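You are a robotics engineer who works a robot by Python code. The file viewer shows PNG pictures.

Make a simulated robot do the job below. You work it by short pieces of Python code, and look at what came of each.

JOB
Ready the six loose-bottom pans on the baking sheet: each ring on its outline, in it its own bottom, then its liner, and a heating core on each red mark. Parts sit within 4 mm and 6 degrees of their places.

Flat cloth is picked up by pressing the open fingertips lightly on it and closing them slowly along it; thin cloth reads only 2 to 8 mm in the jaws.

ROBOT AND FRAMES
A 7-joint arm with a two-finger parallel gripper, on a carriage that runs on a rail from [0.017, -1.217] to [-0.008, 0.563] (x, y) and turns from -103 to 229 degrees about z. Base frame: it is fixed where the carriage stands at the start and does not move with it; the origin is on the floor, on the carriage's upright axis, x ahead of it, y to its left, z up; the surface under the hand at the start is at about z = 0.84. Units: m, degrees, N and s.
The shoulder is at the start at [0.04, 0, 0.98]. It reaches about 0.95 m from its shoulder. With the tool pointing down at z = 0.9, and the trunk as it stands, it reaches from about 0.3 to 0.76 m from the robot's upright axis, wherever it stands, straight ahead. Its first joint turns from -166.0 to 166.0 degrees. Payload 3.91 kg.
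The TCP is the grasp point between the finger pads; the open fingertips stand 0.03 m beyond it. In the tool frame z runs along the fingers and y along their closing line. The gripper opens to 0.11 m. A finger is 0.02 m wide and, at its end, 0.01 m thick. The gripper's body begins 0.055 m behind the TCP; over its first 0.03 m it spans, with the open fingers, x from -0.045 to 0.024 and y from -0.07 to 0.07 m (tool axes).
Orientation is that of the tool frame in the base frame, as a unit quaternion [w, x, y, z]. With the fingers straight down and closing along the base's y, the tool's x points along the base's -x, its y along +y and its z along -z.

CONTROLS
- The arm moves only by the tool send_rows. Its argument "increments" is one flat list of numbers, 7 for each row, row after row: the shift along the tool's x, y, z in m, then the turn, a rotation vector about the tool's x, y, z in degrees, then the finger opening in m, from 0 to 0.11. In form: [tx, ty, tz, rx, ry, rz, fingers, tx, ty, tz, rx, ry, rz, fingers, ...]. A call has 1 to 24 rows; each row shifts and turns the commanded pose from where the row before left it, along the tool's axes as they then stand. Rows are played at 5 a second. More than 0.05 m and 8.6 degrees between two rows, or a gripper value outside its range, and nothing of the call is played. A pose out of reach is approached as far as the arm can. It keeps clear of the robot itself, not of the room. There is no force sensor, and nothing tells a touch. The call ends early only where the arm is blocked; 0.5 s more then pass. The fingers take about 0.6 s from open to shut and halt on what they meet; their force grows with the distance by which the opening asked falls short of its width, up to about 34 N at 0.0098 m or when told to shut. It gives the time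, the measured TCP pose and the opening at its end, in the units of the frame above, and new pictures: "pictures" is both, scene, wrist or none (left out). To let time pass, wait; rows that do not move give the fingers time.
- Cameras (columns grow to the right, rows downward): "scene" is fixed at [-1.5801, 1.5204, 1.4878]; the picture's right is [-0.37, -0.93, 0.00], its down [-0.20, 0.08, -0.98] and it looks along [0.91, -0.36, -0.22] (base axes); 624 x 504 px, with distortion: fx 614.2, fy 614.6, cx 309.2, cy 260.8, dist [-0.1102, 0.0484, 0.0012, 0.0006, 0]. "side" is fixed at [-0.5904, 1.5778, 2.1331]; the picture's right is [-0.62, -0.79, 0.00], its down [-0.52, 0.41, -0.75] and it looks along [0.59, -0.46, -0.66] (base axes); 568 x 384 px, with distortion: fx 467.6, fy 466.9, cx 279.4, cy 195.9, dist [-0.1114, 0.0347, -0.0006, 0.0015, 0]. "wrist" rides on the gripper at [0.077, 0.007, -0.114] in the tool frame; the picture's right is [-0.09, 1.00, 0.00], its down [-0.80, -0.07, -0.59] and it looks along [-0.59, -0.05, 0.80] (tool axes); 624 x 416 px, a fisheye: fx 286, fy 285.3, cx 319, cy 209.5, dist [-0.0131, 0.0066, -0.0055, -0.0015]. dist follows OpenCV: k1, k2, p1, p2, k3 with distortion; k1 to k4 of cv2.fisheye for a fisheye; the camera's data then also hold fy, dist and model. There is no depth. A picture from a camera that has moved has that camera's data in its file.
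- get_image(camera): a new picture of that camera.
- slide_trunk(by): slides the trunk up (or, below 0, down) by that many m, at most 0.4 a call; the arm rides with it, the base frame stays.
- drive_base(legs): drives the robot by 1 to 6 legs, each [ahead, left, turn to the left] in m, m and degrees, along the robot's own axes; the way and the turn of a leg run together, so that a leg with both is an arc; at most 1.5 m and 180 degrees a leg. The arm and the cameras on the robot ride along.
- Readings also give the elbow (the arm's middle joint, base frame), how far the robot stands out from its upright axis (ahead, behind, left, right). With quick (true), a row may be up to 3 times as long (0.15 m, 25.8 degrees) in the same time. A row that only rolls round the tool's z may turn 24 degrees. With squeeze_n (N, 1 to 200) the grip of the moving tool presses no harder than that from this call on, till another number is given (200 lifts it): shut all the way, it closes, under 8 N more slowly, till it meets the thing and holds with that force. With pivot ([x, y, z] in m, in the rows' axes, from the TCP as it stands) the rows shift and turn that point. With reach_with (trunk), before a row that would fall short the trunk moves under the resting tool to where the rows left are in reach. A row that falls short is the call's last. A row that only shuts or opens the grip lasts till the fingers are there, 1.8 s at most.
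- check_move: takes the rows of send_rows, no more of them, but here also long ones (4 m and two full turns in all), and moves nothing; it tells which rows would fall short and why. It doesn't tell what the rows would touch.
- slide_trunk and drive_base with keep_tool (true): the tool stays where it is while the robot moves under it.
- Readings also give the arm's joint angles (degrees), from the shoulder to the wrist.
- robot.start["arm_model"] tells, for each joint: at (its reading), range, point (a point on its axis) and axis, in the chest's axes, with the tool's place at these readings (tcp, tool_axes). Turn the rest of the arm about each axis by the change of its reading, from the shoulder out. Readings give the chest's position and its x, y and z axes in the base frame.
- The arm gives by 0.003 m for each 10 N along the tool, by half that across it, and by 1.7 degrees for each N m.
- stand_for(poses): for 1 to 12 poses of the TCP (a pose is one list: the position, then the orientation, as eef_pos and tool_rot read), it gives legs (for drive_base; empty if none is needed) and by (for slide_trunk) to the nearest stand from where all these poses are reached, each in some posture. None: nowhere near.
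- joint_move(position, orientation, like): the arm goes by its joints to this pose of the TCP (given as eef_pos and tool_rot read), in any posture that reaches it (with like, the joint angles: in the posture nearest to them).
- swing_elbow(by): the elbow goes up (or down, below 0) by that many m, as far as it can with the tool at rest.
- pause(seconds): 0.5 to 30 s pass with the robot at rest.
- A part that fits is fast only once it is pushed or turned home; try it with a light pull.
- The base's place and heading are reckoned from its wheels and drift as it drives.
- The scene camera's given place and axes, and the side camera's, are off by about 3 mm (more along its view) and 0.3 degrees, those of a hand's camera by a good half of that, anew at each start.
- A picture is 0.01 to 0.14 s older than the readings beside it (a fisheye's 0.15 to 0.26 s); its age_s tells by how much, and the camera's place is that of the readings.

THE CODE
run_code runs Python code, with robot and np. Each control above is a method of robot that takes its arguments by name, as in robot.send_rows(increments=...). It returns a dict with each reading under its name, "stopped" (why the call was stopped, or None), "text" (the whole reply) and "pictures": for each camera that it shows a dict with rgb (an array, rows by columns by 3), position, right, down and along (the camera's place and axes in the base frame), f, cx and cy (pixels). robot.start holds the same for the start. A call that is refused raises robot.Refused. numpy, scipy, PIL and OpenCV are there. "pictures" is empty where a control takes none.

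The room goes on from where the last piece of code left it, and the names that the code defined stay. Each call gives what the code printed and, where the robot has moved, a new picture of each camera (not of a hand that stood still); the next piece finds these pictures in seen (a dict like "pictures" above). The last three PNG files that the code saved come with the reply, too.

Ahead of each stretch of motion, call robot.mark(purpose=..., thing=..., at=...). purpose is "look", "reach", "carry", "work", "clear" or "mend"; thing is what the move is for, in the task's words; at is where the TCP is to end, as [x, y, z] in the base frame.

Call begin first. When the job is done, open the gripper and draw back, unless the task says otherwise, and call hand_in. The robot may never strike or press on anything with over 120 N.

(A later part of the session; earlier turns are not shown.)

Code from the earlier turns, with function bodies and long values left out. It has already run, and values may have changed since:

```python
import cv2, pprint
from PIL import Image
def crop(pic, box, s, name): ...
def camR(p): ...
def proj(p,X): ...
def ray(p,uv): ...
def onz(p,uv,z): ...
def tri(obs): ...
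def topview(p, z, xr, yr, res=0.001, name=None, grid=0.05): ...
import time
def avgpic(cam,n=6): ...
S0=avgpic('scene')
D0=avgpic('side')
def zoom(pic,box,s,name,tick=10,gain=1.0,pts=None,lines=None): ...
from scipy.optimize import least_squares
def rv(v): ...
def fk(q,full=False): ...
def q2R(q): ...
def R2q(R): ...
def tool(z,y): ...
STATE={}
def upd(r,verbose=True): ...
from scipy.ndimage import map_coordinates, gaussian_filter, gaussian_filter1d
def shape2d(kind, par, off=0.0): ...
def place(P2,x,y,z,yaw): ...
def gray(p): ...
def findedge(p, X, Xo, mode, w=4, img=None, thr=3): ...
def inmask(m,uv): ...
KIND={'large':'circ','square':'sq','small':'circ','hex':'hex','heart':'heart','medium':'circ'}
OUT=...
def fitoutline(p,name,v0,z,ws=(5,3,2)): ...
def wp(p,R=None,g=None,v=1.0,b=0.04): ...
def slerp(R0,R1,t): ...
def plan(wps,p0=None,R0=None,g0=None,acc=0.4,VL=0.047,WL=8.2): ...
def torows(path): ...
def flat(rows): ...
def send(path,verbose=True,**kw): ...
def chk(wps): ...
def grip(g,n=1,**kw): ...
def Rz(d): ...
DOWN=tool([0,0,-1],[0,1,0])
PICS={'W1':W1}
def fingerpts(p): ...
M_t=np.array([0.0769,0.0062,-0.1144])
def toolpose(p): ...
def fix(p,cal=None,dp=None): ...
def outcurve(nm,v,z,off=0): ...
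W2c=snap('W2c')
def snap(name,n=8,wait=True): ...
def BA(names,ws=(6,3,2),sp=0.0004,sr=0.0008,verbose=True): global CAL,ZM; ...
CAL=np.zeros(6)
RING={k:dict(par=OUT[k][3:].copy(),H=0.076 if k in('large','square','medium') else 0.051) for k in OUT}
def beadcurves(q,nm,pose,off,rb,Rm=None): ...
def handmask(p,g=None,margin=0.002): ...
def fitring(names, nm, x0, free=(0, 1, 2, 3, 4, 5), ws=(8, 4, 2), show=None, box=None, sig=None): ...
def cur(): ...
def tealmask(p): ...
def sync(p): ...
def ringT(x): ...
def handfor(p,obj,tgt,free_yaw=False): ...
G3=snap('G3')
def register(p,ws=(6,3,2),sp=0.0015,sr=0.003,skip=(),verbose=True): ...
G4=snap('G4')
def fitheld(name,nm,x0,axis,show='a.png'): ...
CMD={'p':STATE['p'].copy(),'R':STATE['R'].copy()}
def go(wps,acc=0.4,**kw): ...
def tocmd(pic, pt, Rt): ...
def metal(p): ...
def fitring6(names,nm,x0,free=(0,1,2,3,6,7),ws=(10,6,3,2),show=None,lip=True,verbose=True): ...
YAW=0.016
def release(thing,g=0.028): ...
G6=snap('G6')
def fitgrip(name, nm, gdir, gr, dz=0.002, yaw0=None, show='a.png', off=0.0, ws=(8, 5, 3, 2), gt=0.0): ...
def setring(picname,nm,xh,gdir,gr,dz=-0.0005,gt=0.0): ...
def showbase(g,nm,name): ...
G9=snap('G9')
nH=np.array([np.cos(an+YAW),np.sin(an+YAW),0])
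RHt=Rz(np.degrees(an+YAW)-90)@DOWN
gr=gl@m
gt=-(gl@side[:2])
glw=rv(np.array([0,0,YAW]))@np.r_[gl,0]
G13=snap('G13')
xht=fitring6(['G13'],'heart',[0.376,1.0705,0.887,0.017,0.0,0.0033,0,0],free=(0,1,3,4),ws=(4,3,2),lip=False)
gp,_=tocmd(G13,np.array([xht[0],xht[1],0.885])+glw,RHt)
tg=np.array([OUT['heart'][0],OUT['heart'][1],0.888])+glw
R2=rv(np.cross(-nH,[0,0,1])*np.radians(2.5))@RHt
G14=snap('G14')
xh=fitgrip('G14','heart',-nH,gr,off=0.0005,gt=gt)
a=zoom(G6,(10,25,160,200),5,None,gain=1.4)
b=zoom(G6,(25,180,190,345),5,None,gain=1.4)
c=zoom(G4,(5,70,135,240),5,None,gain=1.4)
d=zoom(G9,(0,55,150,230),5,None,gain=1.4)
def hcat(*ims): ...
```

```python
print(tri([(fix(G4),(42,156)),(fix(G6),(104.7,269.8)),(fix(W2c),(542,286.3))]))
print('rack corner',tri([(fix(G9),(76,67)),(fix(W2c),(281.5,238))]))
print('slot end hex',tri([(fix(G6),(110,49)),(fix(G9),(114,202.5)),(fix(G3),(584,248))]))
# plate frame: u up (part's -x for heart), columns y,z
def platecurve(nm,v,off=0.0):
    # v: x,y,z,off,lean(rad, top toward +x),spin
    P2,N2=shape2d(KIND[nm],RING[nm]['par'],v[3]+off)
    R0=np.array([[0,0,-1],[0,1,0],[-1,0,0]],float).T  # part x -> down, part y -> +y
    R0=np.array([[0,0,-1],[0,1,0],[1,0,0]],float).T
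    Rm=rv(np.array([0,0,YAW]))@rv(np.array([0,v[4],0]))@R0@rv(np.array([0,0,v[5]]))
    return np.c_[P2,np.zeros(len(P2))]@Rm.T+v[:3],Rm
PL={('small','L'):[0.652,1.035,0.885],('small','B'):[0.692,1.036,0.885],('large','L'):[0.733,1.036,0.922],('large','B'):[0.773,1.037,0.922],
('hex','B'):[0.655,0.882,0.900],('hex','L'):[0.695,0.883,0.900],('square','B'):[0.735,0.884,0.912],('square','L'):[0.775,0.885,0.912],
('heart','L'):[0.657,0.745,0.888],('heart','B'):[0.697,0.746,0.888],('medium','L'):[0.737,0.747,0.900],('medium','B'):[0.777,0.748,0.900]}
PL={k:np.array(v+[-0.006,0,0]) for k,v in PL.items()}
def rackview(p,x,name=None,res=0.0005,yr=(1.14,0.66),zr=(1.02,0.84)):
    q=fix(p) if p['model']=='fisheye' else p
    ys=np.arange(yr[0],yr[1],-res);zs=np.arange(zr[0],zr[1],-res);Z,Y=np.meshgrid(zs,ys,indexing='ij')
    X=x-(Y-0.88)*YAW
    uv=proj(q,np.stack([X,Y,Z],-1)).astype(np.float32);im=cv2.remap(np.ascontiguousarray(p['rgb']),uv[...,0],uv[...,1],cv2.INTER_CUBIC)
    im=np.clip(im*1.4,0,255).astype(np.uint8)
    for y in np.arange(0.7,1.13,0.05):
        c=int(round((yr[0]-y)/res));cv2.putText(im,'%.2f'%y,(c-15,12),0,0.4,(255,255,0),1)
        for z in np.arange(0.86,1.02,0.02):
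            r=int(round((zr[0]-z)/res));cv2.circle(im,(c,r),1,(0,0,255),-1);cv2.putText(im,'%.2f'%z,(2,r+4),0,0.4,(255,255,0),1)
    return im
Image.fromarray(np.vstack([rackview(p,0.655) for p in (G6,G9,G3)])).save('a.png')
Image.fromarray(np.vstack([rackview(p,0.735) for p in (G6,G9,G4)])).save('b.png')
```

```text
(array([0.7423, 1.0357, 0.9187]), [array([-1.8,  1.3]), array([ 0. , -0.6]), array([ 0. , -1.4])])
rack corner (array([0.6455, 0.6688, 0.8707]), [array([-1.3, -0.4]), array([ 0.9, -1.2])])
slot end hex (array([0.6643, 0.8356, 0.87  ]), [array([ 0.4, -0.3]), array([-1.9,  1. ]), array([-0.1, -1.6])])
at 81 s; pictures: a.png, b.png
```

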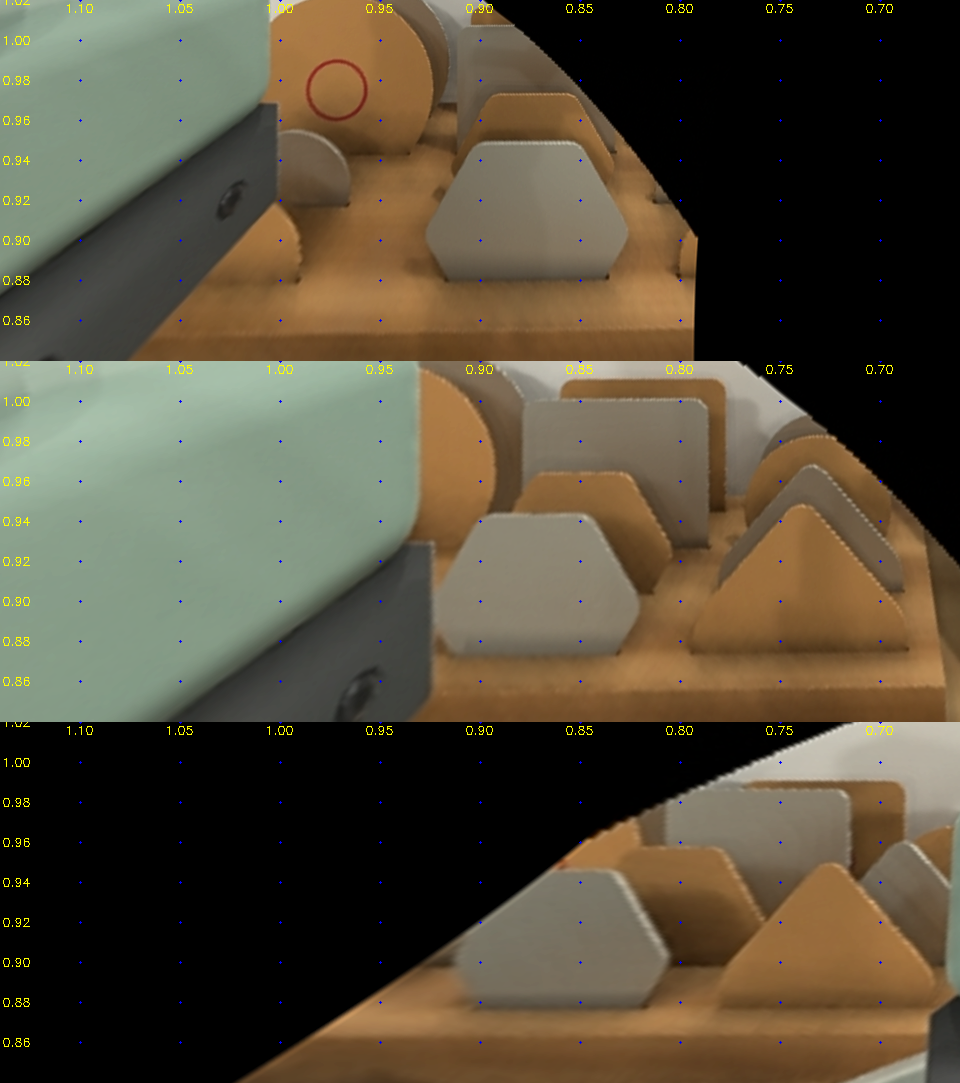

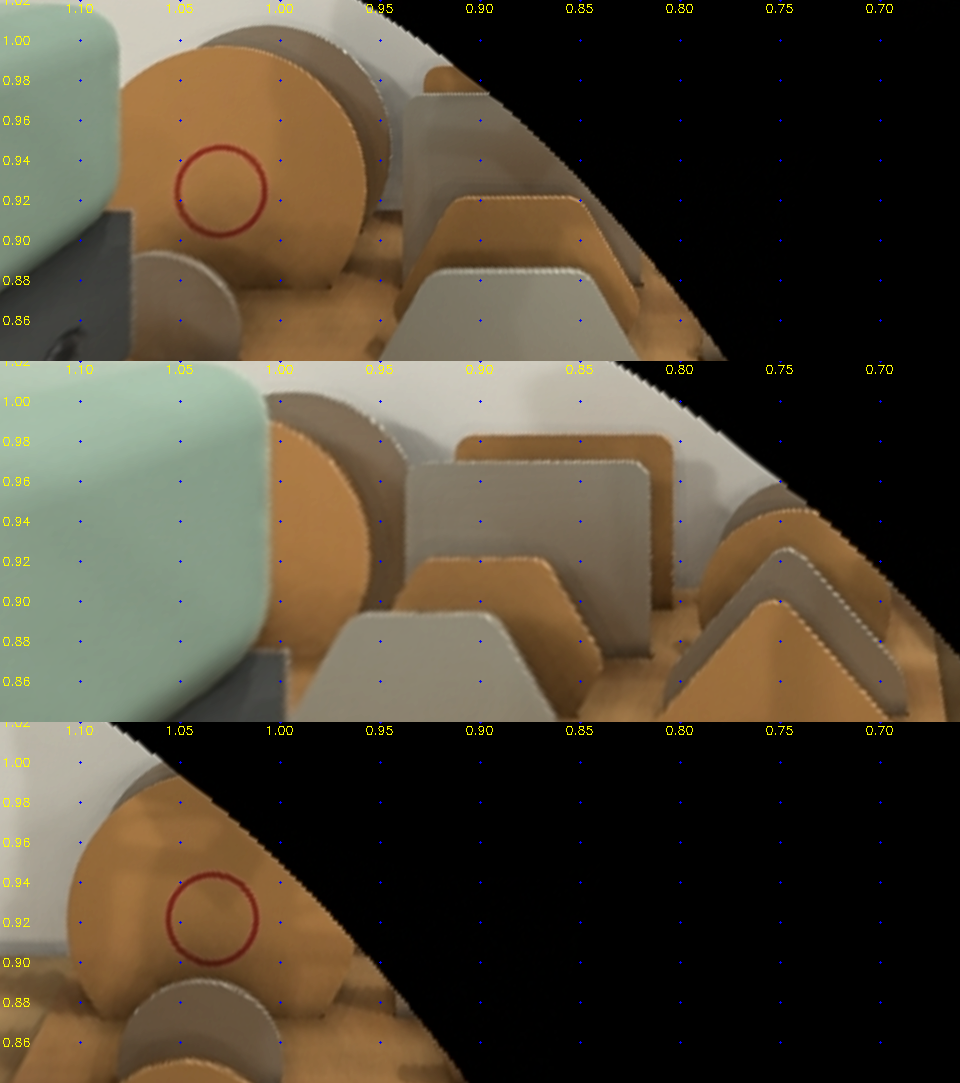

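```python
ZR=0.871
ini={('small','L'):[0.661,1.028,0.881],('small','B'):[0.701,1.029,0.881],('large','L'):[0.742,1.035,0.919],('large','B'):[0.782,1.036,0.919],
('hex','B'):[0.664,0.879,0.894],('hex','L'):[0.704,0.880,0.894],('square','B'):[0.744,0.881,0.906],('square','L'):[0.784,0.882,0.906],
('heart','L'):[0.666,0.741,0.878],('heart','B'):[0.706,0.742,0.878],('medium','L'):[0.746,0.743,0.895],('medium','B'):[0.786,0.744,0.895]}
PL={k:np.array(v+[-0.006,0,0]) for k,v in ini.items()}
def findedge_c(p,X,Xo,w=4,thr=4):
    uv=proj(p,X); t=np.gradient(uv,axis=0); t/=np.linalg.norm(t,axis=1)[:,None]+1e-12
    n=np.stack([t[:,1],-t[:,0]],1); n*=np.sign(((proj(p,Xo)-uv)*n).sum(1))[:,None]
    s=np.arange(-w-3,w+3.01,0.25); im=p['rgb'].astype(np.float32); ch=[im.mean(2)*0.6,im[...,0]-im[...,2]]
    f=0
    for g in ch:
        pr=np.mean([map_coordinates(g,[(uv[:,None]+n[:,None]*s[None,:,None]+t[:,None]*k)[...,i] for i in (1,0)],order=1,mode='nearest') for k in(-1,0,1)],0)
        f=f+(gaussian_filter1d(pr,3,axis=1,order=1)*4)**2
    f=np.sqrt(f);f2=f.copy();f2[:,abs(s)>w]=-1e9;k=f2.argmax(1);i=np.arange(len(k));a,b,c=f[i,k-1],f[i,k],f[i,k+1];dd=0.5*(a-c)/(a-2*b+c-1e-9)
    ok=(b>thr)&(b>=a)&(b>=c)&(uv[:,0]>5)&(uv[:,1]>5)&(uv[:,0]<619)&(uv[:,1]<411)
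    return uv+n*(s[k]+0.25*np.clip(dd,-1,1))[:,None],n,ok,b
def fitrack(names,keys,ws=(6,4,3,2),present=None):
    present=keys if present is None else present
    Ms={n:handmask(PICS[n]) for n in names}
    x=np.r_[np.concatenate([PL[k] for k in keys]),np.concatenate([PICS[n].get('dpr',np.zeros(6)) for n in names])];x0=x.copy();nk=6*len(keys);x0[nk:]=0
    SG=np.r_[np.tile([0.01,0.01,0.01,0.004,0.03,0.03],len(keys)),np.tile([0.001]*3+[0.002]*3,len(names))]
    for w in ws:
        obs=[]
        for i,n in enumerate(names):
            q=fix(PICS[n],None,x[nk+6*i:nk+6*i+6]);m=Ms[n].copy()
            for j in np.argsort([x[6*j] for j in range(len(keys))]):
                k=keys[j];v=x[6*j:6*j+6];X=platecurve(k[0],v)[0]
                e,nn,ok,b=findedge_c(q,X,platecurve(k[0],v,0.001)[0],w);ok&=inmask(m,e)&(X[:,2]>ZR+0.004)
                if ok.sum()>4: obs.append((i,j,e,nn,ok))
                mm=np.zeros(m.shape,np.uint8);Xc=X.copy();Xc[:,2]=np.maximum(Xc[:,2],ZR);cv2.fillPoly(mm,[np.round(proj(q,Xc)).astype(np.int32)],1);m&=cv2.dilate(mm,np.ones((5,5),np.uint8))==0
        def res(x):
            Q=[fix(PICS[n],None,x[nk+6*i:nk+6*i+6]) for i,n in enumerate(names)];C=[platecurve(k[0],x[6*j:6*j+6])[0] for j,k in enumerate(keys)]
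            r=np.concatenate([((proj(Q[i],C[j])-e)*nn).sum(1)[ok] for i,j,e,nn,ok in obs])/0.7
            return np.r_[np.sign(r)*np.sqrt(np.log1p(r*r)),(x-x0)/SG]
        s=least_squares(res,x,x_scale=SG,max_nfev=8);x=s.x
    for j,k in enumerate(keys): PL[k]=x[6*j:6*j+6].copy();print(k,PL[k][:4],'lean,spin',np.degrees(PL[k][4:]).round(1),sum(ok.sum() for i,jj,e,nn,ok in obs if jj==j))
    for i,n in enumerate(names): PICS[n]['dpr']=x[nk+6*i:nk+6*i+6].copy();print(n,np.round(np.r_[PICS[n]['dpr'][:3]*1e3,np.degrees(PICS[n]['dpr'][3:])],2))
t0=time.time()
fitrack(['G4','G6','G9','G3','G2','W2c','G13'],list(PL));print(time.time()-t0)
def showrack(n,box,s):
    q=fix(PICS[n],None,PICS[n].get('dpr'));X=np.vstack([platecurve(k[0],v)[0] for k,v in PL.items()]);return zoom(q,box,s,None,tick=20,gain=1.4,pts=proj(q,X[X[:,2]>ZR]))
Image.fromarray(hcat(showrack('G6',(0,20,190,345),3),showrack('G9',(0,50,150,360),3),showrack('G3',(490,190,624,360),4))).save('a.png')
```

```text
('small', 'L') [ 0.6621  1.0326  0.8804 -0.0061] lean,spin [0.5 0. ] 70
('small', 'B') [ 0.7025  1.0341  0.8799 -0.0053] lean,spin [ 0.3 -0. ] 102
('large', 'L') [ 0.7432  1.0355  0.9177 -0.0048] lean,spin [ 1.5 -0. ] 122
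('large', 'B') [ 0.7805  1.0356  0.9186 -0.0054] lean,spin [0.8 0. ] 51
('hex', 'B') [ 0.6648  0.8763  0.8923 -0.0058] lean,spin [ 1.4 -0.5] 168
('hex', 'L') [ 0.7052  0.8771  0.8924 -0.0058] lean,spin [ 0.5 -0.2] 129
('square', 'B') [ 0.745   0.8784  0.9064 -0.0048] lean,spin [ 0.7 -0.4] 94
('square', 'L') [ 0.7843  0.8796  0.906  -0.0051] lean,spin [ 0.7 -0.1] 91
('heart', 'L') [ 0.6671  0.7391  0.8752 -0.0054] lean,spin [0.9 0.1] 99
('heart', 'B') [ 0.7076  0.7402  0.8765 -0.0064] lean,spin [0.6 0.3] 71
('medium', 'L') [ 0.7484  0.7424  0.8937 -0.0056] lean,spin [0.3 0. ] 29
('medium', 'B') [ 0.786   0.7431  0.8947 -0.0061] lean,spin [0. 0.] 6
G4 [ 0.67  0.    1.5  -0.01 -0.1  -0.02]
G6 [-0.32 -1.2  -0.48 -0.04 -0.01 -0.07]
G9 [ 1.47 -1.07  1.33 -0.05 -0.09 -0.15]
G3 [-0.73  0.5  -1.76 -0.08  0.06 -0.05]
G2 [-0.38  0.81 -0.52 -0.03 -0.    0.  ]
W2c [-0.77  0.56 -0.91 -0.04  0.06 -0.04]
G13 [-0.04  0.45  0.97 -0.1  -0.06  0.02]
37.716147661209106
at 81 s; pictures: a.png
```

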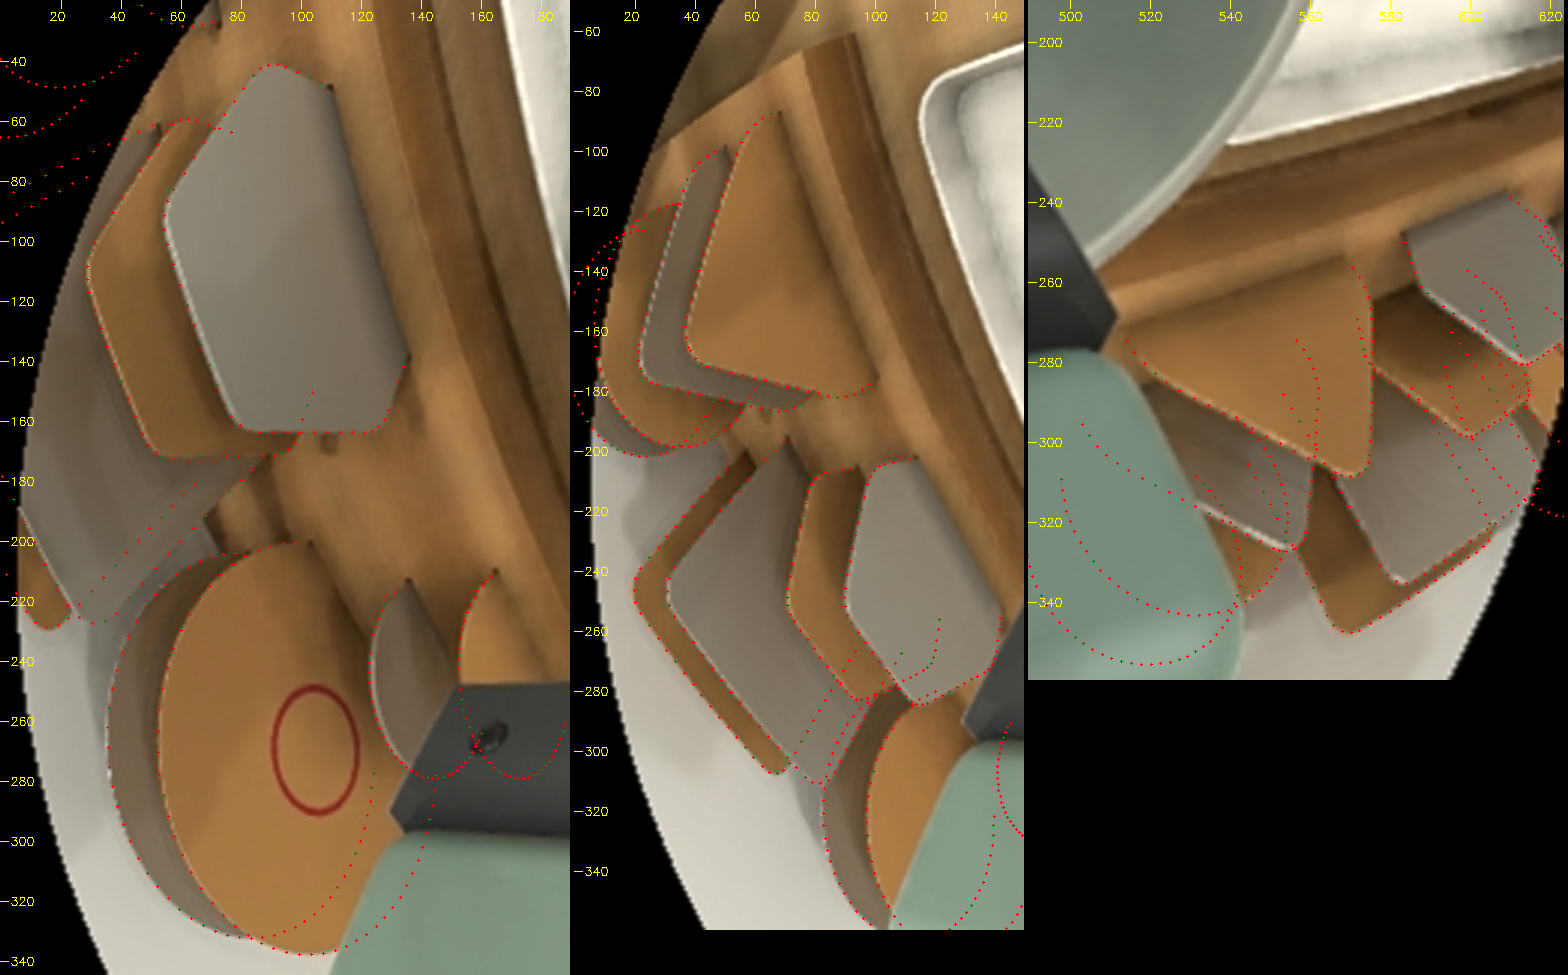

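```python
def simdisc(R,H,sc,T=0.5,dt=4e-5,t=0.0015,lipw=0.010,lipt=0.0013,N=19):
    # sc: dict of arrays: th (deg), g, gap (height of lower edge over lip), fo (fraction of slack to far side), c, mp, mm, op (stroke per finger), vb (withdraw speed), tb (withdraw start)
    S=len(sc['th']);A=lambda k:np.asarray(sc[k],float)
    th=np.radians(A('th'));c=A('c');g=A('g');mp=A('mp');mm=A('mm');Ri=R+c
    x=A('fo')*np.sqrt(2*R*c)*np.sin(th);z=lipt+A('gap')+R*np.sin(th)+t/2*np.cos(th)
    vx=np.zeros(S);vz=np.zeros(S);w=np.zeros(S);I=R*R/4
    a=np.linspace(0,np.pi,N);U=np.r_[R*np.cos(a),R*np.cos(a)][None];V=np.r_[R*np.sin(a),R*np.sin(a)][None];Wn=np.r_[np.full(N,-t/2),np.full(N,t/2)][None]
    e0=np.stack([np.cos(th),-np.sin(th)]);n0=np.stack([np.sin(th),np.cos(th)]);tip=np.stack([x,z])-e0*(R-g)
    k=6e4;cd=260;land=np.full(S,np.nan);landr=np.full(S,np.nan);ztop=z+R*np.sin(th)
    for it in range(int(T/dt)):
        tt=it*dt;cs=np.cos(th)[:,None];sn=np.sin(th)[:,None]
        rx=U*cs+Wn*sn;rz=-U*sn+Wn*cs;px=x[:,None]+rx;pz=z[:,None]+rz;ux=vx[:,None]+w[:,None]*rz;uz=vz[:,None]-w[:,None]*rx
        r=np.hypot(px,V)+1e-9;nr=px/r;Fx=0;Fz=0;M=0
        dw=np.where(pz<H,np.minimum(r-Ri[:,None],1),-1);top=(H-pz<dw)
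        dl=r-(Ri[:,None]-lipw);onl=(dl>0)&(pz<lipt);side=onl&(dl<lipt-pz)
        for d,nx,nz,mu in((np.where(top,H-pz,dw),np.where(top,0,-nr),top*1.0,mm[:,None]),(np.where(onl&~side,lipt-pz,-pz),0,1,np.where(onl,mm[:,None],0.9)),(np.where(side,dl,-1),-nr,0,mm[:,None])):
            act=d>0
            if not act.any(): continue
            nc=np.maximum(act.sum(1,keepdims=True),2)/2
            vn=ux*nx+uz*nz;fn=np.where(act,np.maximum(k*d-cd*vn*np.minimum(1,d/5e-5),0),0)/nc
            tx=ux-vn*nx;tz=uz-vn*nz;sp=np.sqrt(np.maximum(ux*ux+uz*uz-vn*vn,0))+1e-9;ft=np.minimum(mu*fn/sp,1500/nc)
            fx=fn*nx-ft*tx;fz=fn*nz-ft*tz;Fx=Fx+fx.sum(1);Fz=Fz+fz.sum(1);M=M+(fx*rz-fz*rx).sum(1)
        new=np.isnan(land)&(pz[:,0]<lipt);land[new]=np.degrees(th[new]);landr[new]=(px[:,0]-(Ri-lipw))[new]
        ta=0.04;s_o=np.minimum(0.09*(tt*tt/2/ta if tt<ta else tt-ta/2),A('op'));v_o=np.where(s_o<A('op'),0.09*min(1,tt/ta),0)
        tb=np.maximum(tt-A('tb'),0);s_b=A('vb')*np.where(tb<0.1,tb*tb/0.2,tb-0.05);v_b=A('vb')*np.minimum(1,tb/0.1)
        e=np.stack([np.cos(th),-np.sin(th)]);n=np.stack([np.sin(th),np.cos(th)]);C=np.stack([x,z])
        for sg in(-1,1):
            P=tip+sg*n0*(t/2+s_o)-e0*s_b;Vf=sg*n0*v_o-e0*v_b
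            rel=P-C;u=(rel*e).sum(0);h=(rel*n).sum(0);d1=np.where((u>-R)&(sg*h>-0.003),t/2-sg*h,-1)
            rc=-e*R+sg*n*t/2;q=C+rc-P;d2=np.where(((q*e0).sum(0)<0)&(sg*(q*n0).sum(0)<0.003),sg*(q*n0).sum(0),-1)
            for d,nn,rr in((d1,-sg*n,rel),(d2,-sg*n0,rc)):
                vv=np.stack([vx+w*rr[1],vz-w*rr[0]])-Vf;vn=(vv*nn).sum(0);fn=np.where(d>0,np.maximum(4*k*d-cd*vn*np.minimum(1,d/5e-5),0),0)
                tv=vv-vn*nn;sp=np.hypot(*tv)+1e-9;f=fn*nn-np.minimum(mp*fn/sp,2000)*tv;Fx=Fx+f[0];Fz=Fz+f[1];M=M+f[0]*rr[1]-f[1]*rr[0]
        vx=vx+Fx*dt;vz=vz+(Fz-9.81)*dt;w=w+M/I*dt;x=x+vx*dt;z=z+vz*dt;th=th+w*dt
    return np.degrees(th),land,landr,z,ztop
import itertools
def fingergap(R,H,th,fo,c,g,op,marg=0.0015,t=0.0015):
    # least height of the lower edge so that the lower finger clears the rim
    th=np.radians(th);e=np.array([np.cos(th),-np.sin(th)]);n=np.array([np.sin(th),np.cos(th)]);x=fo*np.sqrt(2*R*c)*np.sin(th)
    tip=np.array([x,0.0013+R*np.sin(th)])-e*(R-g);s=np.linspace(0,0.07,141);tk=np.where(s<0.025,0.010,0.016+0.1*(s-0.025))
    s=np.r_[s,0.025];tk=np.r_[tk,0.010]
    P=tip[None]-e[None]*s[:,None]-n[None]*(tk+t/2+op)[:,None];rr=np.hypot(P[:,0],0.01);m=(rr>R+c-marg)&(-P[:,0]<R+c+0.008+marg)
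    return max(0,(H+marg-P[m,1]).max()) if m.any() else 0
def batch(R,H,grid,T=0.6):
    keys=list(grid);rows=list(itertools.product(*grid.values()));sc={k:np.array([r[i] for r in rows],float) for i,k in enumerate(keys)}
    sc['gap']=np.array([max(sc['gap0'][i],fingergap(R,H,sc['th'][i],sc['fo'][i],sc['c'][i],sc['g'][i],sc['op'][i])) for i in range(len(rows))])
    return sc,simdisc(R,H,sc,T)
t0=time.time()
sc,o=batch(0.050,0.0762,dict(th=[0,15,30,40,47],g=[0.003,0.007],fo=[0.5],gap0=[0.0005],c=[0.0014],mp=[0.8,1.5],mm=[0.3,0.6],op=[0.004],vb=[0.1],tb=[0.2]))
print(time.time()-t0)
for i in range(len(sc['th'])): print('th',sc['th'][i],'g',sc['g'][i],'mp',sc['mp'][i],'mm',sc['mm'][i],'gap %.1f'%(sc['gap'][i]*1e3),'land %.0f r %.1f -> %.1f z %.1f'%(o[1][i],o[2][i]*1e3,o[0][i],o[3][i]*1e3))
```

```text
18.185922861099243
th 0.0 g 0.003 mp 0.8 mm 0.3 gap 91.2 land 50 r -14.1 -> 41.4 z 33.5
th 0.0 g 0.003 mp 0.8 mm 0.6 gap 91.2 land 50 r -14.1 -> 42.2 z 34.0
th 0.0 g 0.003 mp 1.5 mm 0.3 gap 91.2 land 52 r -19.1 -> 47.8 z 37.4
th 0.0 g 0.003 mp 1.5 mm 0.6 gap 91.2 land 52 r -19.1 -> 48.1 z 37.6
th 0.0 g 0.007 mp 0.8 mm 0.3 gap 91.2 land 53 r -16.4 -> 44.5 z 35.4
th 0.0 g 0.007 mp 0.8 mm 0.6 gap 91.2 land 53 r -16.4 -> 45.2 z 35.9
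th 0.0 g 0.007 mp 1.5 mm 0.3 gap 91.2 land 55 r -21.9 -> 51.5 z 39.4
th 0.0 g 0.007 mp 1.5 mm 0.6 gap 91.2 land 55 r -21.9 -> 51.7 z 39.6
th 15.0 g 0.003 mp 0.8 mm 0.3 gap 65.2 land 44 r -7.1 -> 23.6 z 20.6
th 15.0 g 0.003 mp 0.8 mm 0.6 gap 65.2 land 44 r -7.1 -> 32.7 z 27.6
th 15.0 g 0.003 mp 1.5 mm 0.3 gap 65.2 land 51 r -17.6 -> 46.0 z 36.4
th 15.0 g 0.003 mp 1.5 mm 0.6 gap 65.2 land 51 r -17.6 -> 46.4 z 36.6
th 15.0 g 0.007 mp 0.8 mm 0.3 gap 65.2 land 51 r -12.4 -> 39.6 z 32.4
th 15.0 g 0.007 mp 0.8 mm 0.6 gap 65.2 land 51 r -12.4 -> 40.6 z 33.0
th 15.0 g 0.007 mp 1.5 mm 0.3 gap 65.2 land 55 r -21.1 -> 50.8 z 39.1
th 15.0 g 0.007 mp 1.5 mm 0.6 gap 65.2 land 55 r -21.1 -> 51.1 z 39.3
th 30.0 g 0.003 mp 0.8 mm 0.3 gap 38.4 land 43 r -3.1 -> 23.3 z 20.3
th 30.0 g 0.003 mp 0.8 mm 0.6 gap 38.4 land 43 r -3.1 -> 26.7 z 23.0
th 30.0 g 0.003 mp 1.5 mm 0.3 gap 38.4 land 45 r -6.1 -> 23.6 z 20.6
th 30.0 g 0.003 mp 1.5 mm 0.6 gap 38.4 land 45 r -6.1 -> 31.5 z 26.7
th 30.0 g 0.007 mp 0.8 mm 0.3 gap 38.4 land 47 r -5.6 -> 23.6 z 20.5
th 30.0 g 0.007 mp 0.8 mm 0.6 gap 38.4 land 47 r -5.6 -> 31.0 z 26.3
th 30.0 g 0.007 mp 1.5 mm 0.3 gap 38.4 land 50 r -10.0 -> 36.1 z 30.0
th 30.0 g 0.007 mp 1.5 mm 0.6 gap 38.4 land 50 r -10.0 -> 37.1 z 30.7
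th 40.0 g 0.003 mp 0.8 mm 0.3 gap 19.2 land 47 r -3.7 -> 23.3 z 20.3
th 40.0 g 0.003 mp 0.8 mm 0.6 gap 19.2 land 47 r -3.7 -> 26.4 z 22.8
th 40.0 g 0.003 mp 1.5 mm 0.3 gap 19.2 land 47 r -4.8 -> 23.5 z 20.5
th 40.0 g 0.003 mp 1.5 mm 0.6 gap 19.2 land 47 r -4.8 -> 28.6 z 24.5
th 40.0 g 0.007 mp 0.8 mm 0.3 gap 19.2 land 48 r -4.6 -> 23.5 z 20.5
th 40.0 g 0.007 mp 0.8 mm 0.6 gap 19.2 land 48 r -4.6 -> 28.1 z 24.1
th 40.0 g 0.007 mp 1.5 mm 0.3 gap 19.2 land 49 r -6.0 -> 23.6 z 20.6
th 40.0 g 0.007 mp 1.5 mm 0.6 gap 19.2 land 49 r -6.0 -> 30.7 z 26.1
th 47.0 g 0.003 mp 0.8 mm 0.3 gap 4.2 land 49 r -4.5 -> 23.5 z 20.5
th 47.0 g 0.003 mp 0.8 mm 0.6 gap 4.2 land 49 r -4.5 -> 27.5 z 23.7
th 47.0 g 0.003 mp 1.5 mm 0.3 gap 4.2 land 49 r -4.7 -> 23.5 z 20.5
th 47.0 g 0.003 mp 1.5 mm 0.6 gap 4.2 land 49 r -4.7 -> 28.0 z 24.1
th 47.0 g 0.007 mp 0.8 mm 0.3 gap 4.3 land 49 r -4.5 -> 23.6 z 20.5
th 47.0 g 0.007 mp 0.8 mm 0.6 gap 4.3 land 49 r -4.5 -> 28.3 z 24.3
th 47.0 g 0.007 mp 1.5 mm 0.3 gap 4.3 land 49 r -4.8 -> 23.6 z 20.6
th 47.0 g 0.007 mp 1.5 mm 0.6 gap 4.3 land 49 r -4.8 -> 29.0 z 24.8
at 81 s; pictures: none, as the robot has not moved
```

```python
sc,o=batch(0.075,0.0762,dict(th=[26,31,35],g=[0.008],fo=[0.4,0.9],gap0=[0.0003],c=[0.0014],mp=[0.8,1.5],mm=[0.3,0.6,0.9],op=[0.003],vb=[0.2],tb=[0.2]),T=0.75)
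for i in range(len(sc['th'])): print('th',sc['th'][i],'fo',sc['fo'][i],'mp',sc['mp'][i],'mm',sc['mm'][i],'gap %.1f'%(sc['gap'][i]*1e3),'land %.0f r %.1f -> %.1f z %.1f'%(o[1][i],o[2][i]*1e3,o[0][i],o[3][i]*1e3))
g=dict(th=[5,15,22,28],g=[-0.01],fo=[-0.8,0,0.8],c=[0.0014],mp=[1],mm=[0.3,0.9],op=[0.05],vb=[0],tb=[1],gap=[0.065])
keys=list(g);rows=list(itertools.product(*g.values()));sc={k:np.array([r[i] for r in rows],float) for i,k in enumerate(keys)}
o=simdisc(0.05,0.0762,sc,T=0.4)
print([(sc['th'][i],sc['fo'][i],sc['mm'][i],round(o[0][i],1)) for i in range(len(rows)) if abs(o[0][i])>1])
```

```text
th 26.0 fo 0.4 mp 0.8 mm 0.3 gap 21.2 land 33 r -2.2 -> 17.8 z 23.5
th 26.0 fo 0.4 mp 0.8 mm 0.6 gap 21.2 land 33 r -2.2 -> 19.0 z 25.0
th 26.0 fo 0.4 mp 0.8 mm 0.9 gap 21.2 land 33 r -2.2 -> 19.8 z 26.0
th 26.0 fo 0.4 mp 1.5 mm 0.3 gap 21.2 land 34 r -4.2 -> 17.6 z 23.2
th 26.0 fo 0.4 mp 1.5 mm 0.6 gap 21.2 land 34 r -4.2 -> 22.9 z 29.8
th 26.0 fo 0.4 mp 1.5 mm 0.9 gap 21.2 land 34 r -4.2 -> 23.5 z 30.5
th 26.0 fo 0.9 mp 0.8 mm 0.3 gap 20.9 land 33 r 1.1 -> -0.0 z 2.0
th 26.0 fo 0.9 mp 0.8 mm 0.6 gap 20.9 land 33 r 1.1 -> -0.0 z 2.0
th 26.0 fo 0.9 mp 0.8 mm 0.9 gap 20.9 land 33 r 1.1 -> 12.8 z 18.5
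th 26.0 fo 0.9 mp 1.5 mm 0.3 gap 20.9 land 34 r -0.9 -> 17.9 z 23.6
th 26.0 fo 0.9 mp 1.5 mm 0.6 gap 20.9 land 34 r -0.9 -> 18.5 z 24.4
th 26.0 fo 0.9 mp 1.5 mm 0.9 gap 20.9 land 34 r -0.9 -> 18.8 z 24.7
th 31.0 fo 0.4 mp 0.8 mm 0.3 gap 7.3 land 33 r -1.3 -> 17.9 z 23.6
th 31.0 fo 0.4 mp 0.8 mm 0.6 gap 7.3 land 33 r -1.3 -> 18.5 z 24.4
th 31.0 fo 0.4 mp 0.8 mm 0.9 gap 7.3 land 33 r -1.3 -> 18.7 z 24.7
th 31.0 fo 0.4 mp 1.5 mm 0.3 gap 7.3 land 33 r -1.9 -> 17.8 z 23.5
th 31.0 fo 0.4 mp 1.5 mm 0.6 gap 7.3 land 33 r -1.9 -> 20.7 z 27.1
th 31.0 fo 0.4 mp 1.5 mm 0.9 gap 7.3 land 33 r -1.9 -> 21.4 z 27.9
th 31.0 fo 0.9 mp 0.8 mm 0.3 gap 7.3 land 33 r 2.4 -> -0.0 z 2.0
th 31.0 fo 0.9 mp 0.8 mm 0.6 gap 7.3 land 33 r 2.4 -> -0.0 z 2.0
th 31.0 fo 0.9 mp 0.8 mm 0.9 gap 7.3 land 33 r 2.4 -> 8.3 z 12.8
th 31.0 fo 0.9 mp 1.5 mm 0.3 gap 7.3 land 33 r 1.8 -> 17.6 z 23.3
th 31.0 fo 0.9 mp 1.5 mm 0.6 gap 7.3 land 33 r 1.8 -> 20.8 z 27.2
th 31.0 fo 0.9 mp 1.5 mm 0.9 gap 7.3 land 33 r 1.8 -> 15.6 z 22.1
th 35.0 fo 0.4 mp 0.8 mm 0.3 gap 0.3 land 35 r -2.1 -> 17.7 z 23.4
th 35.0 fo 0.4 mp 0.8 mm 0.6 gap 0.3 land 35 r -2.1 -> 19.0 z 25.0
th 35.0 fo 0.4 mp 0.8 mm 0.9 gap 0.3 land 35 r -2.1 -> 19.8 z 26.0
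th 35.0 fo 0.4 mp 1.5 mm 0.3 gap 0.3 land 35 r -2.2 -> 17.8 z 23.5
th 35.0 fo 0.4 mp 1.5 mm 0.6 gap 0.3 land 35 r -2.2 -> 19.4 z 25.6
th 35.0 fo 0.4 mp 1.5 mm 0.9 gap 0.3 land 35 r -2.2 -> 20.2 z 26.5
th 35.0 fo 0.9 mp 0.8 mm 0.3 gap 0.3 land 35 r 2.0 -> -0.0 z 2.0
th 35.0 fo 0.9 mp 0.8 mm 0.6 gap 0.3 land 35 r 2.0 -> -0.0 z 2.0
th 35.0 fo 0.9 mp 0.8 mm 0.9 gap 0.3 land 35 r 2.0 -> 9.9 z 14.9
th 35.0 fo 0.9 mp 1.5 mm 0.3 gap 0.3 land 35 r 2.0 -> 17.6 z 23.2
th 35.0 fo 0.9 mp 1.5 mm 0.6 gap 0.3 land 35 r 2.0 -> 18.4 z 24.2
th 35.0 fo 0.9 mp 1.5 mm 0.9 gap 0.3 land 35 r 2.0 -> 10.5 z 15.7
[(np.float64(22.0), np.float64(-0.8), np.float64(0.9), np.float64(7.2)), (np.float64(28.0), np.float64(-0.8), np.float64(0.3), np.float64(22.3)), (np.float64(28.0), np.float64(-0.8), np.float64(0.9), np.float64(23.4))]
at 81 s; pictures: none, as the robot has not moved
```

```python
def boxpts(lo,hi,n=0.006):
    g=[np.linspace(lo[i],hi[i],max(2,int((hi[i]-lo[i])/n)+1)) for i in range(3)];P=np.stack(np.meshgrid(*g,indexing='ij'),-1)
    m=np.zeros(P.shape[:3],int)
    m[[0,-1]]+=1;m[:,[0,-1]]+=1;m[:,:,[0,-1]]+=1
    return P,m
def boxedges(lo,hi): P,m=boxpts(lo,hi);return P[m>=2]
t0_,R0_=np.array([0.3024,0.2601,1.1638]),DOWN
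E=np.vstack([boxedges([-0.045,-0.07,-0.085],[0.024,0.07,-0.055]),boxedges([0.06,-0.02,-0.145],[0.105,0.035,-0.10])])
X=t0_+E@R0_.T
a=zoom(S0,(405,135,475,230),9,None,gain=1.6,pts=proj(S0,X));b=zoom(D0,(380,55,450,150),9,None,gain=1.6,pts=proj(D0,X))
Image.fromarray(hcat(a,b)).save('a.png')
# green body outline from the hand camera
q=fix(W2c)
for uv,x in [((108,352),0.024),((545,345),0.024),((140,249),0.024),((488,227),0.024),((132,295),0.024),((512,272),0.024),((205,402),0.024),((430,402),0.024)]:
    r=q['R'].T@ray(q,uv);c=M_t+CAL[:3];print(uv,c+r*(x-c[0])/r[0])
for uv in [(363,175.5),(388.5,175.5),(411,233),(376,166)]:
    r=q['R'].T@ray(q,uv);c=M_t+CAL[:3];print(uv,c+r*(0.01-c[0])/r[0]-[0,0.0201,0])
```

```text
(108, 352) [ 0.024  -0.0507 -0.0936]
(545, 345) [ 0.024   0.0507 -0.0968]
(140, 249) [ 0.024  -0.0578 -0.0554]
(488, 227) [ 0.024   0.0526 -0.0563]
(132, 295) [ 0.024  -0.0509 -0.0746]
(512, 272) [ 0.024   0.0515 -0.0745]
(205, 402) [ 0.024  -0.0205 -0.1006]
(430, 402) [ 0.024   0.0214 -0.1016]
(363, 175.5) [0.01   0.0014 0.0022]
(388.5, 175.5) [0.01   0.0133 0.0007]
(411, 233) [ 0.01    0.0131 -0.0401]
(376, 166) [0.01   0.0091 0.0107]
at 81 s; pictures: a.png
```

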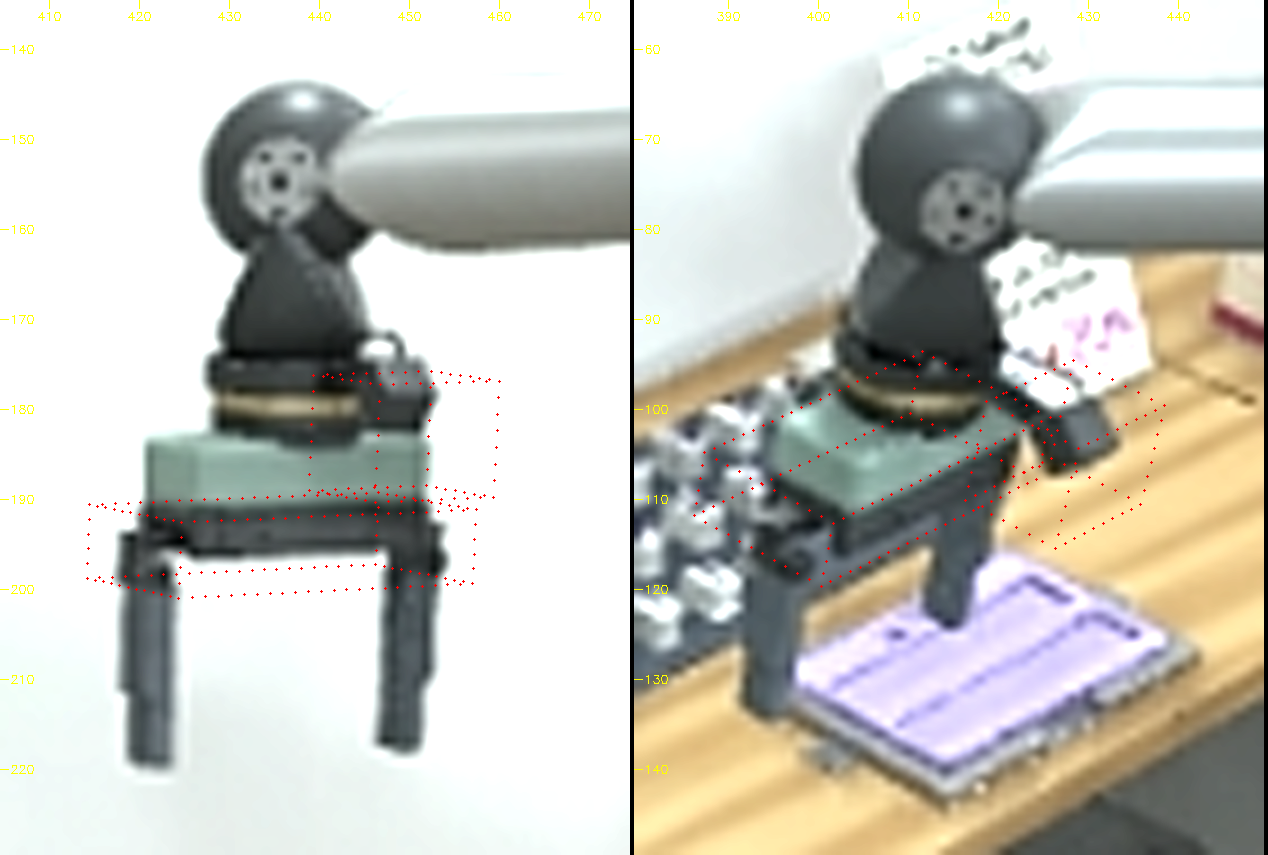

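```python
robot.mark(purpose='clear',thing='heart ring',at=list(STATE['p']+[0,0,0.16])); grip(0.022)
p_before=STATE['p'].copy();c_before=STATE['chest'].copy()
r=upd(robot.slide_trunk(by=0.16));print(r['text'])
CMD['p']=CMD['p']+[0,0,0.16];print(STATE['p']-CMD['p'])
G15=snap('G15');register(G15)
zoom(G15,(0,0,624,300),2,'a.png',tick=50,gain=1.2)
for k,o in {'cardTL':[(S0,(301,214)),(D0,(259,113))],'cardTR':[(S0,(388.3,209)),(D0,(332,84))],'cardBL':[(S0,(313.5,282)),(D0,(281,179))]}.items(): print(k,tri(o))
```

```text
grip 0.022 -> 0.0219 t 81.0 p [0.3365 0.4457 0.8864] None
t 83.6 p [0.3365 0.4461 1.0453] quat [0.013, -0.358, 0.933, -0.012] open 0.0219 q [-15.5, 6.6, -38.8, 137.6, 7.1, 35.4, -70.2] stopped None
time: 83.6
eef_pos: [0.3365, 0.4461, 1.0453]
tool_rot: [0.013, -0.358, 0.933, -0.012]
opening: 0.0219
joint angles: [-15.5, 6.6, -38.8, 137.6, 7.1, 35.4, -70.2]
elbow: [0.1118, 0.5615, 1.513]
trunk travel left (down, up): [-0.585, 0.005]
robot x, y, heading: [-0.008, 0.5616, 0.4]
stands out: [0.397, 0.209, 0.28, 1.991]
chest position: [-0.008, 0.5646, 1.1391]
chest axes: [[1.0, 0.0095, 0.0001], [-0.0095, 1.0, 0.0], [-0.0001, 0.0, 1.0]]
[-0.0006 -0.     -0.0014]
reg [-0.48 -0.53 -0.35 -0.04  0.02  0.08] [('large', 7), ('square', 6), ('small', 21)] med 0.05600000000000001
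cardTL (array([0.7658, 0.6139, 1.1199]), [array([-0.4,  0.2]), array([ 0.4, -0.3])])
cardTR (array([0.7636, 0.2052, 1.12  ]), [array([-0.4,  0.3]), array([ 0.4, -0.3])])
cardBL (array([0.6139, 0.6191, 0.8679]), [array([-0.2,  0.1]), array([ 0.2, -0.1])])
at 84 s; pictures: scene, wrist, side, a.png
```

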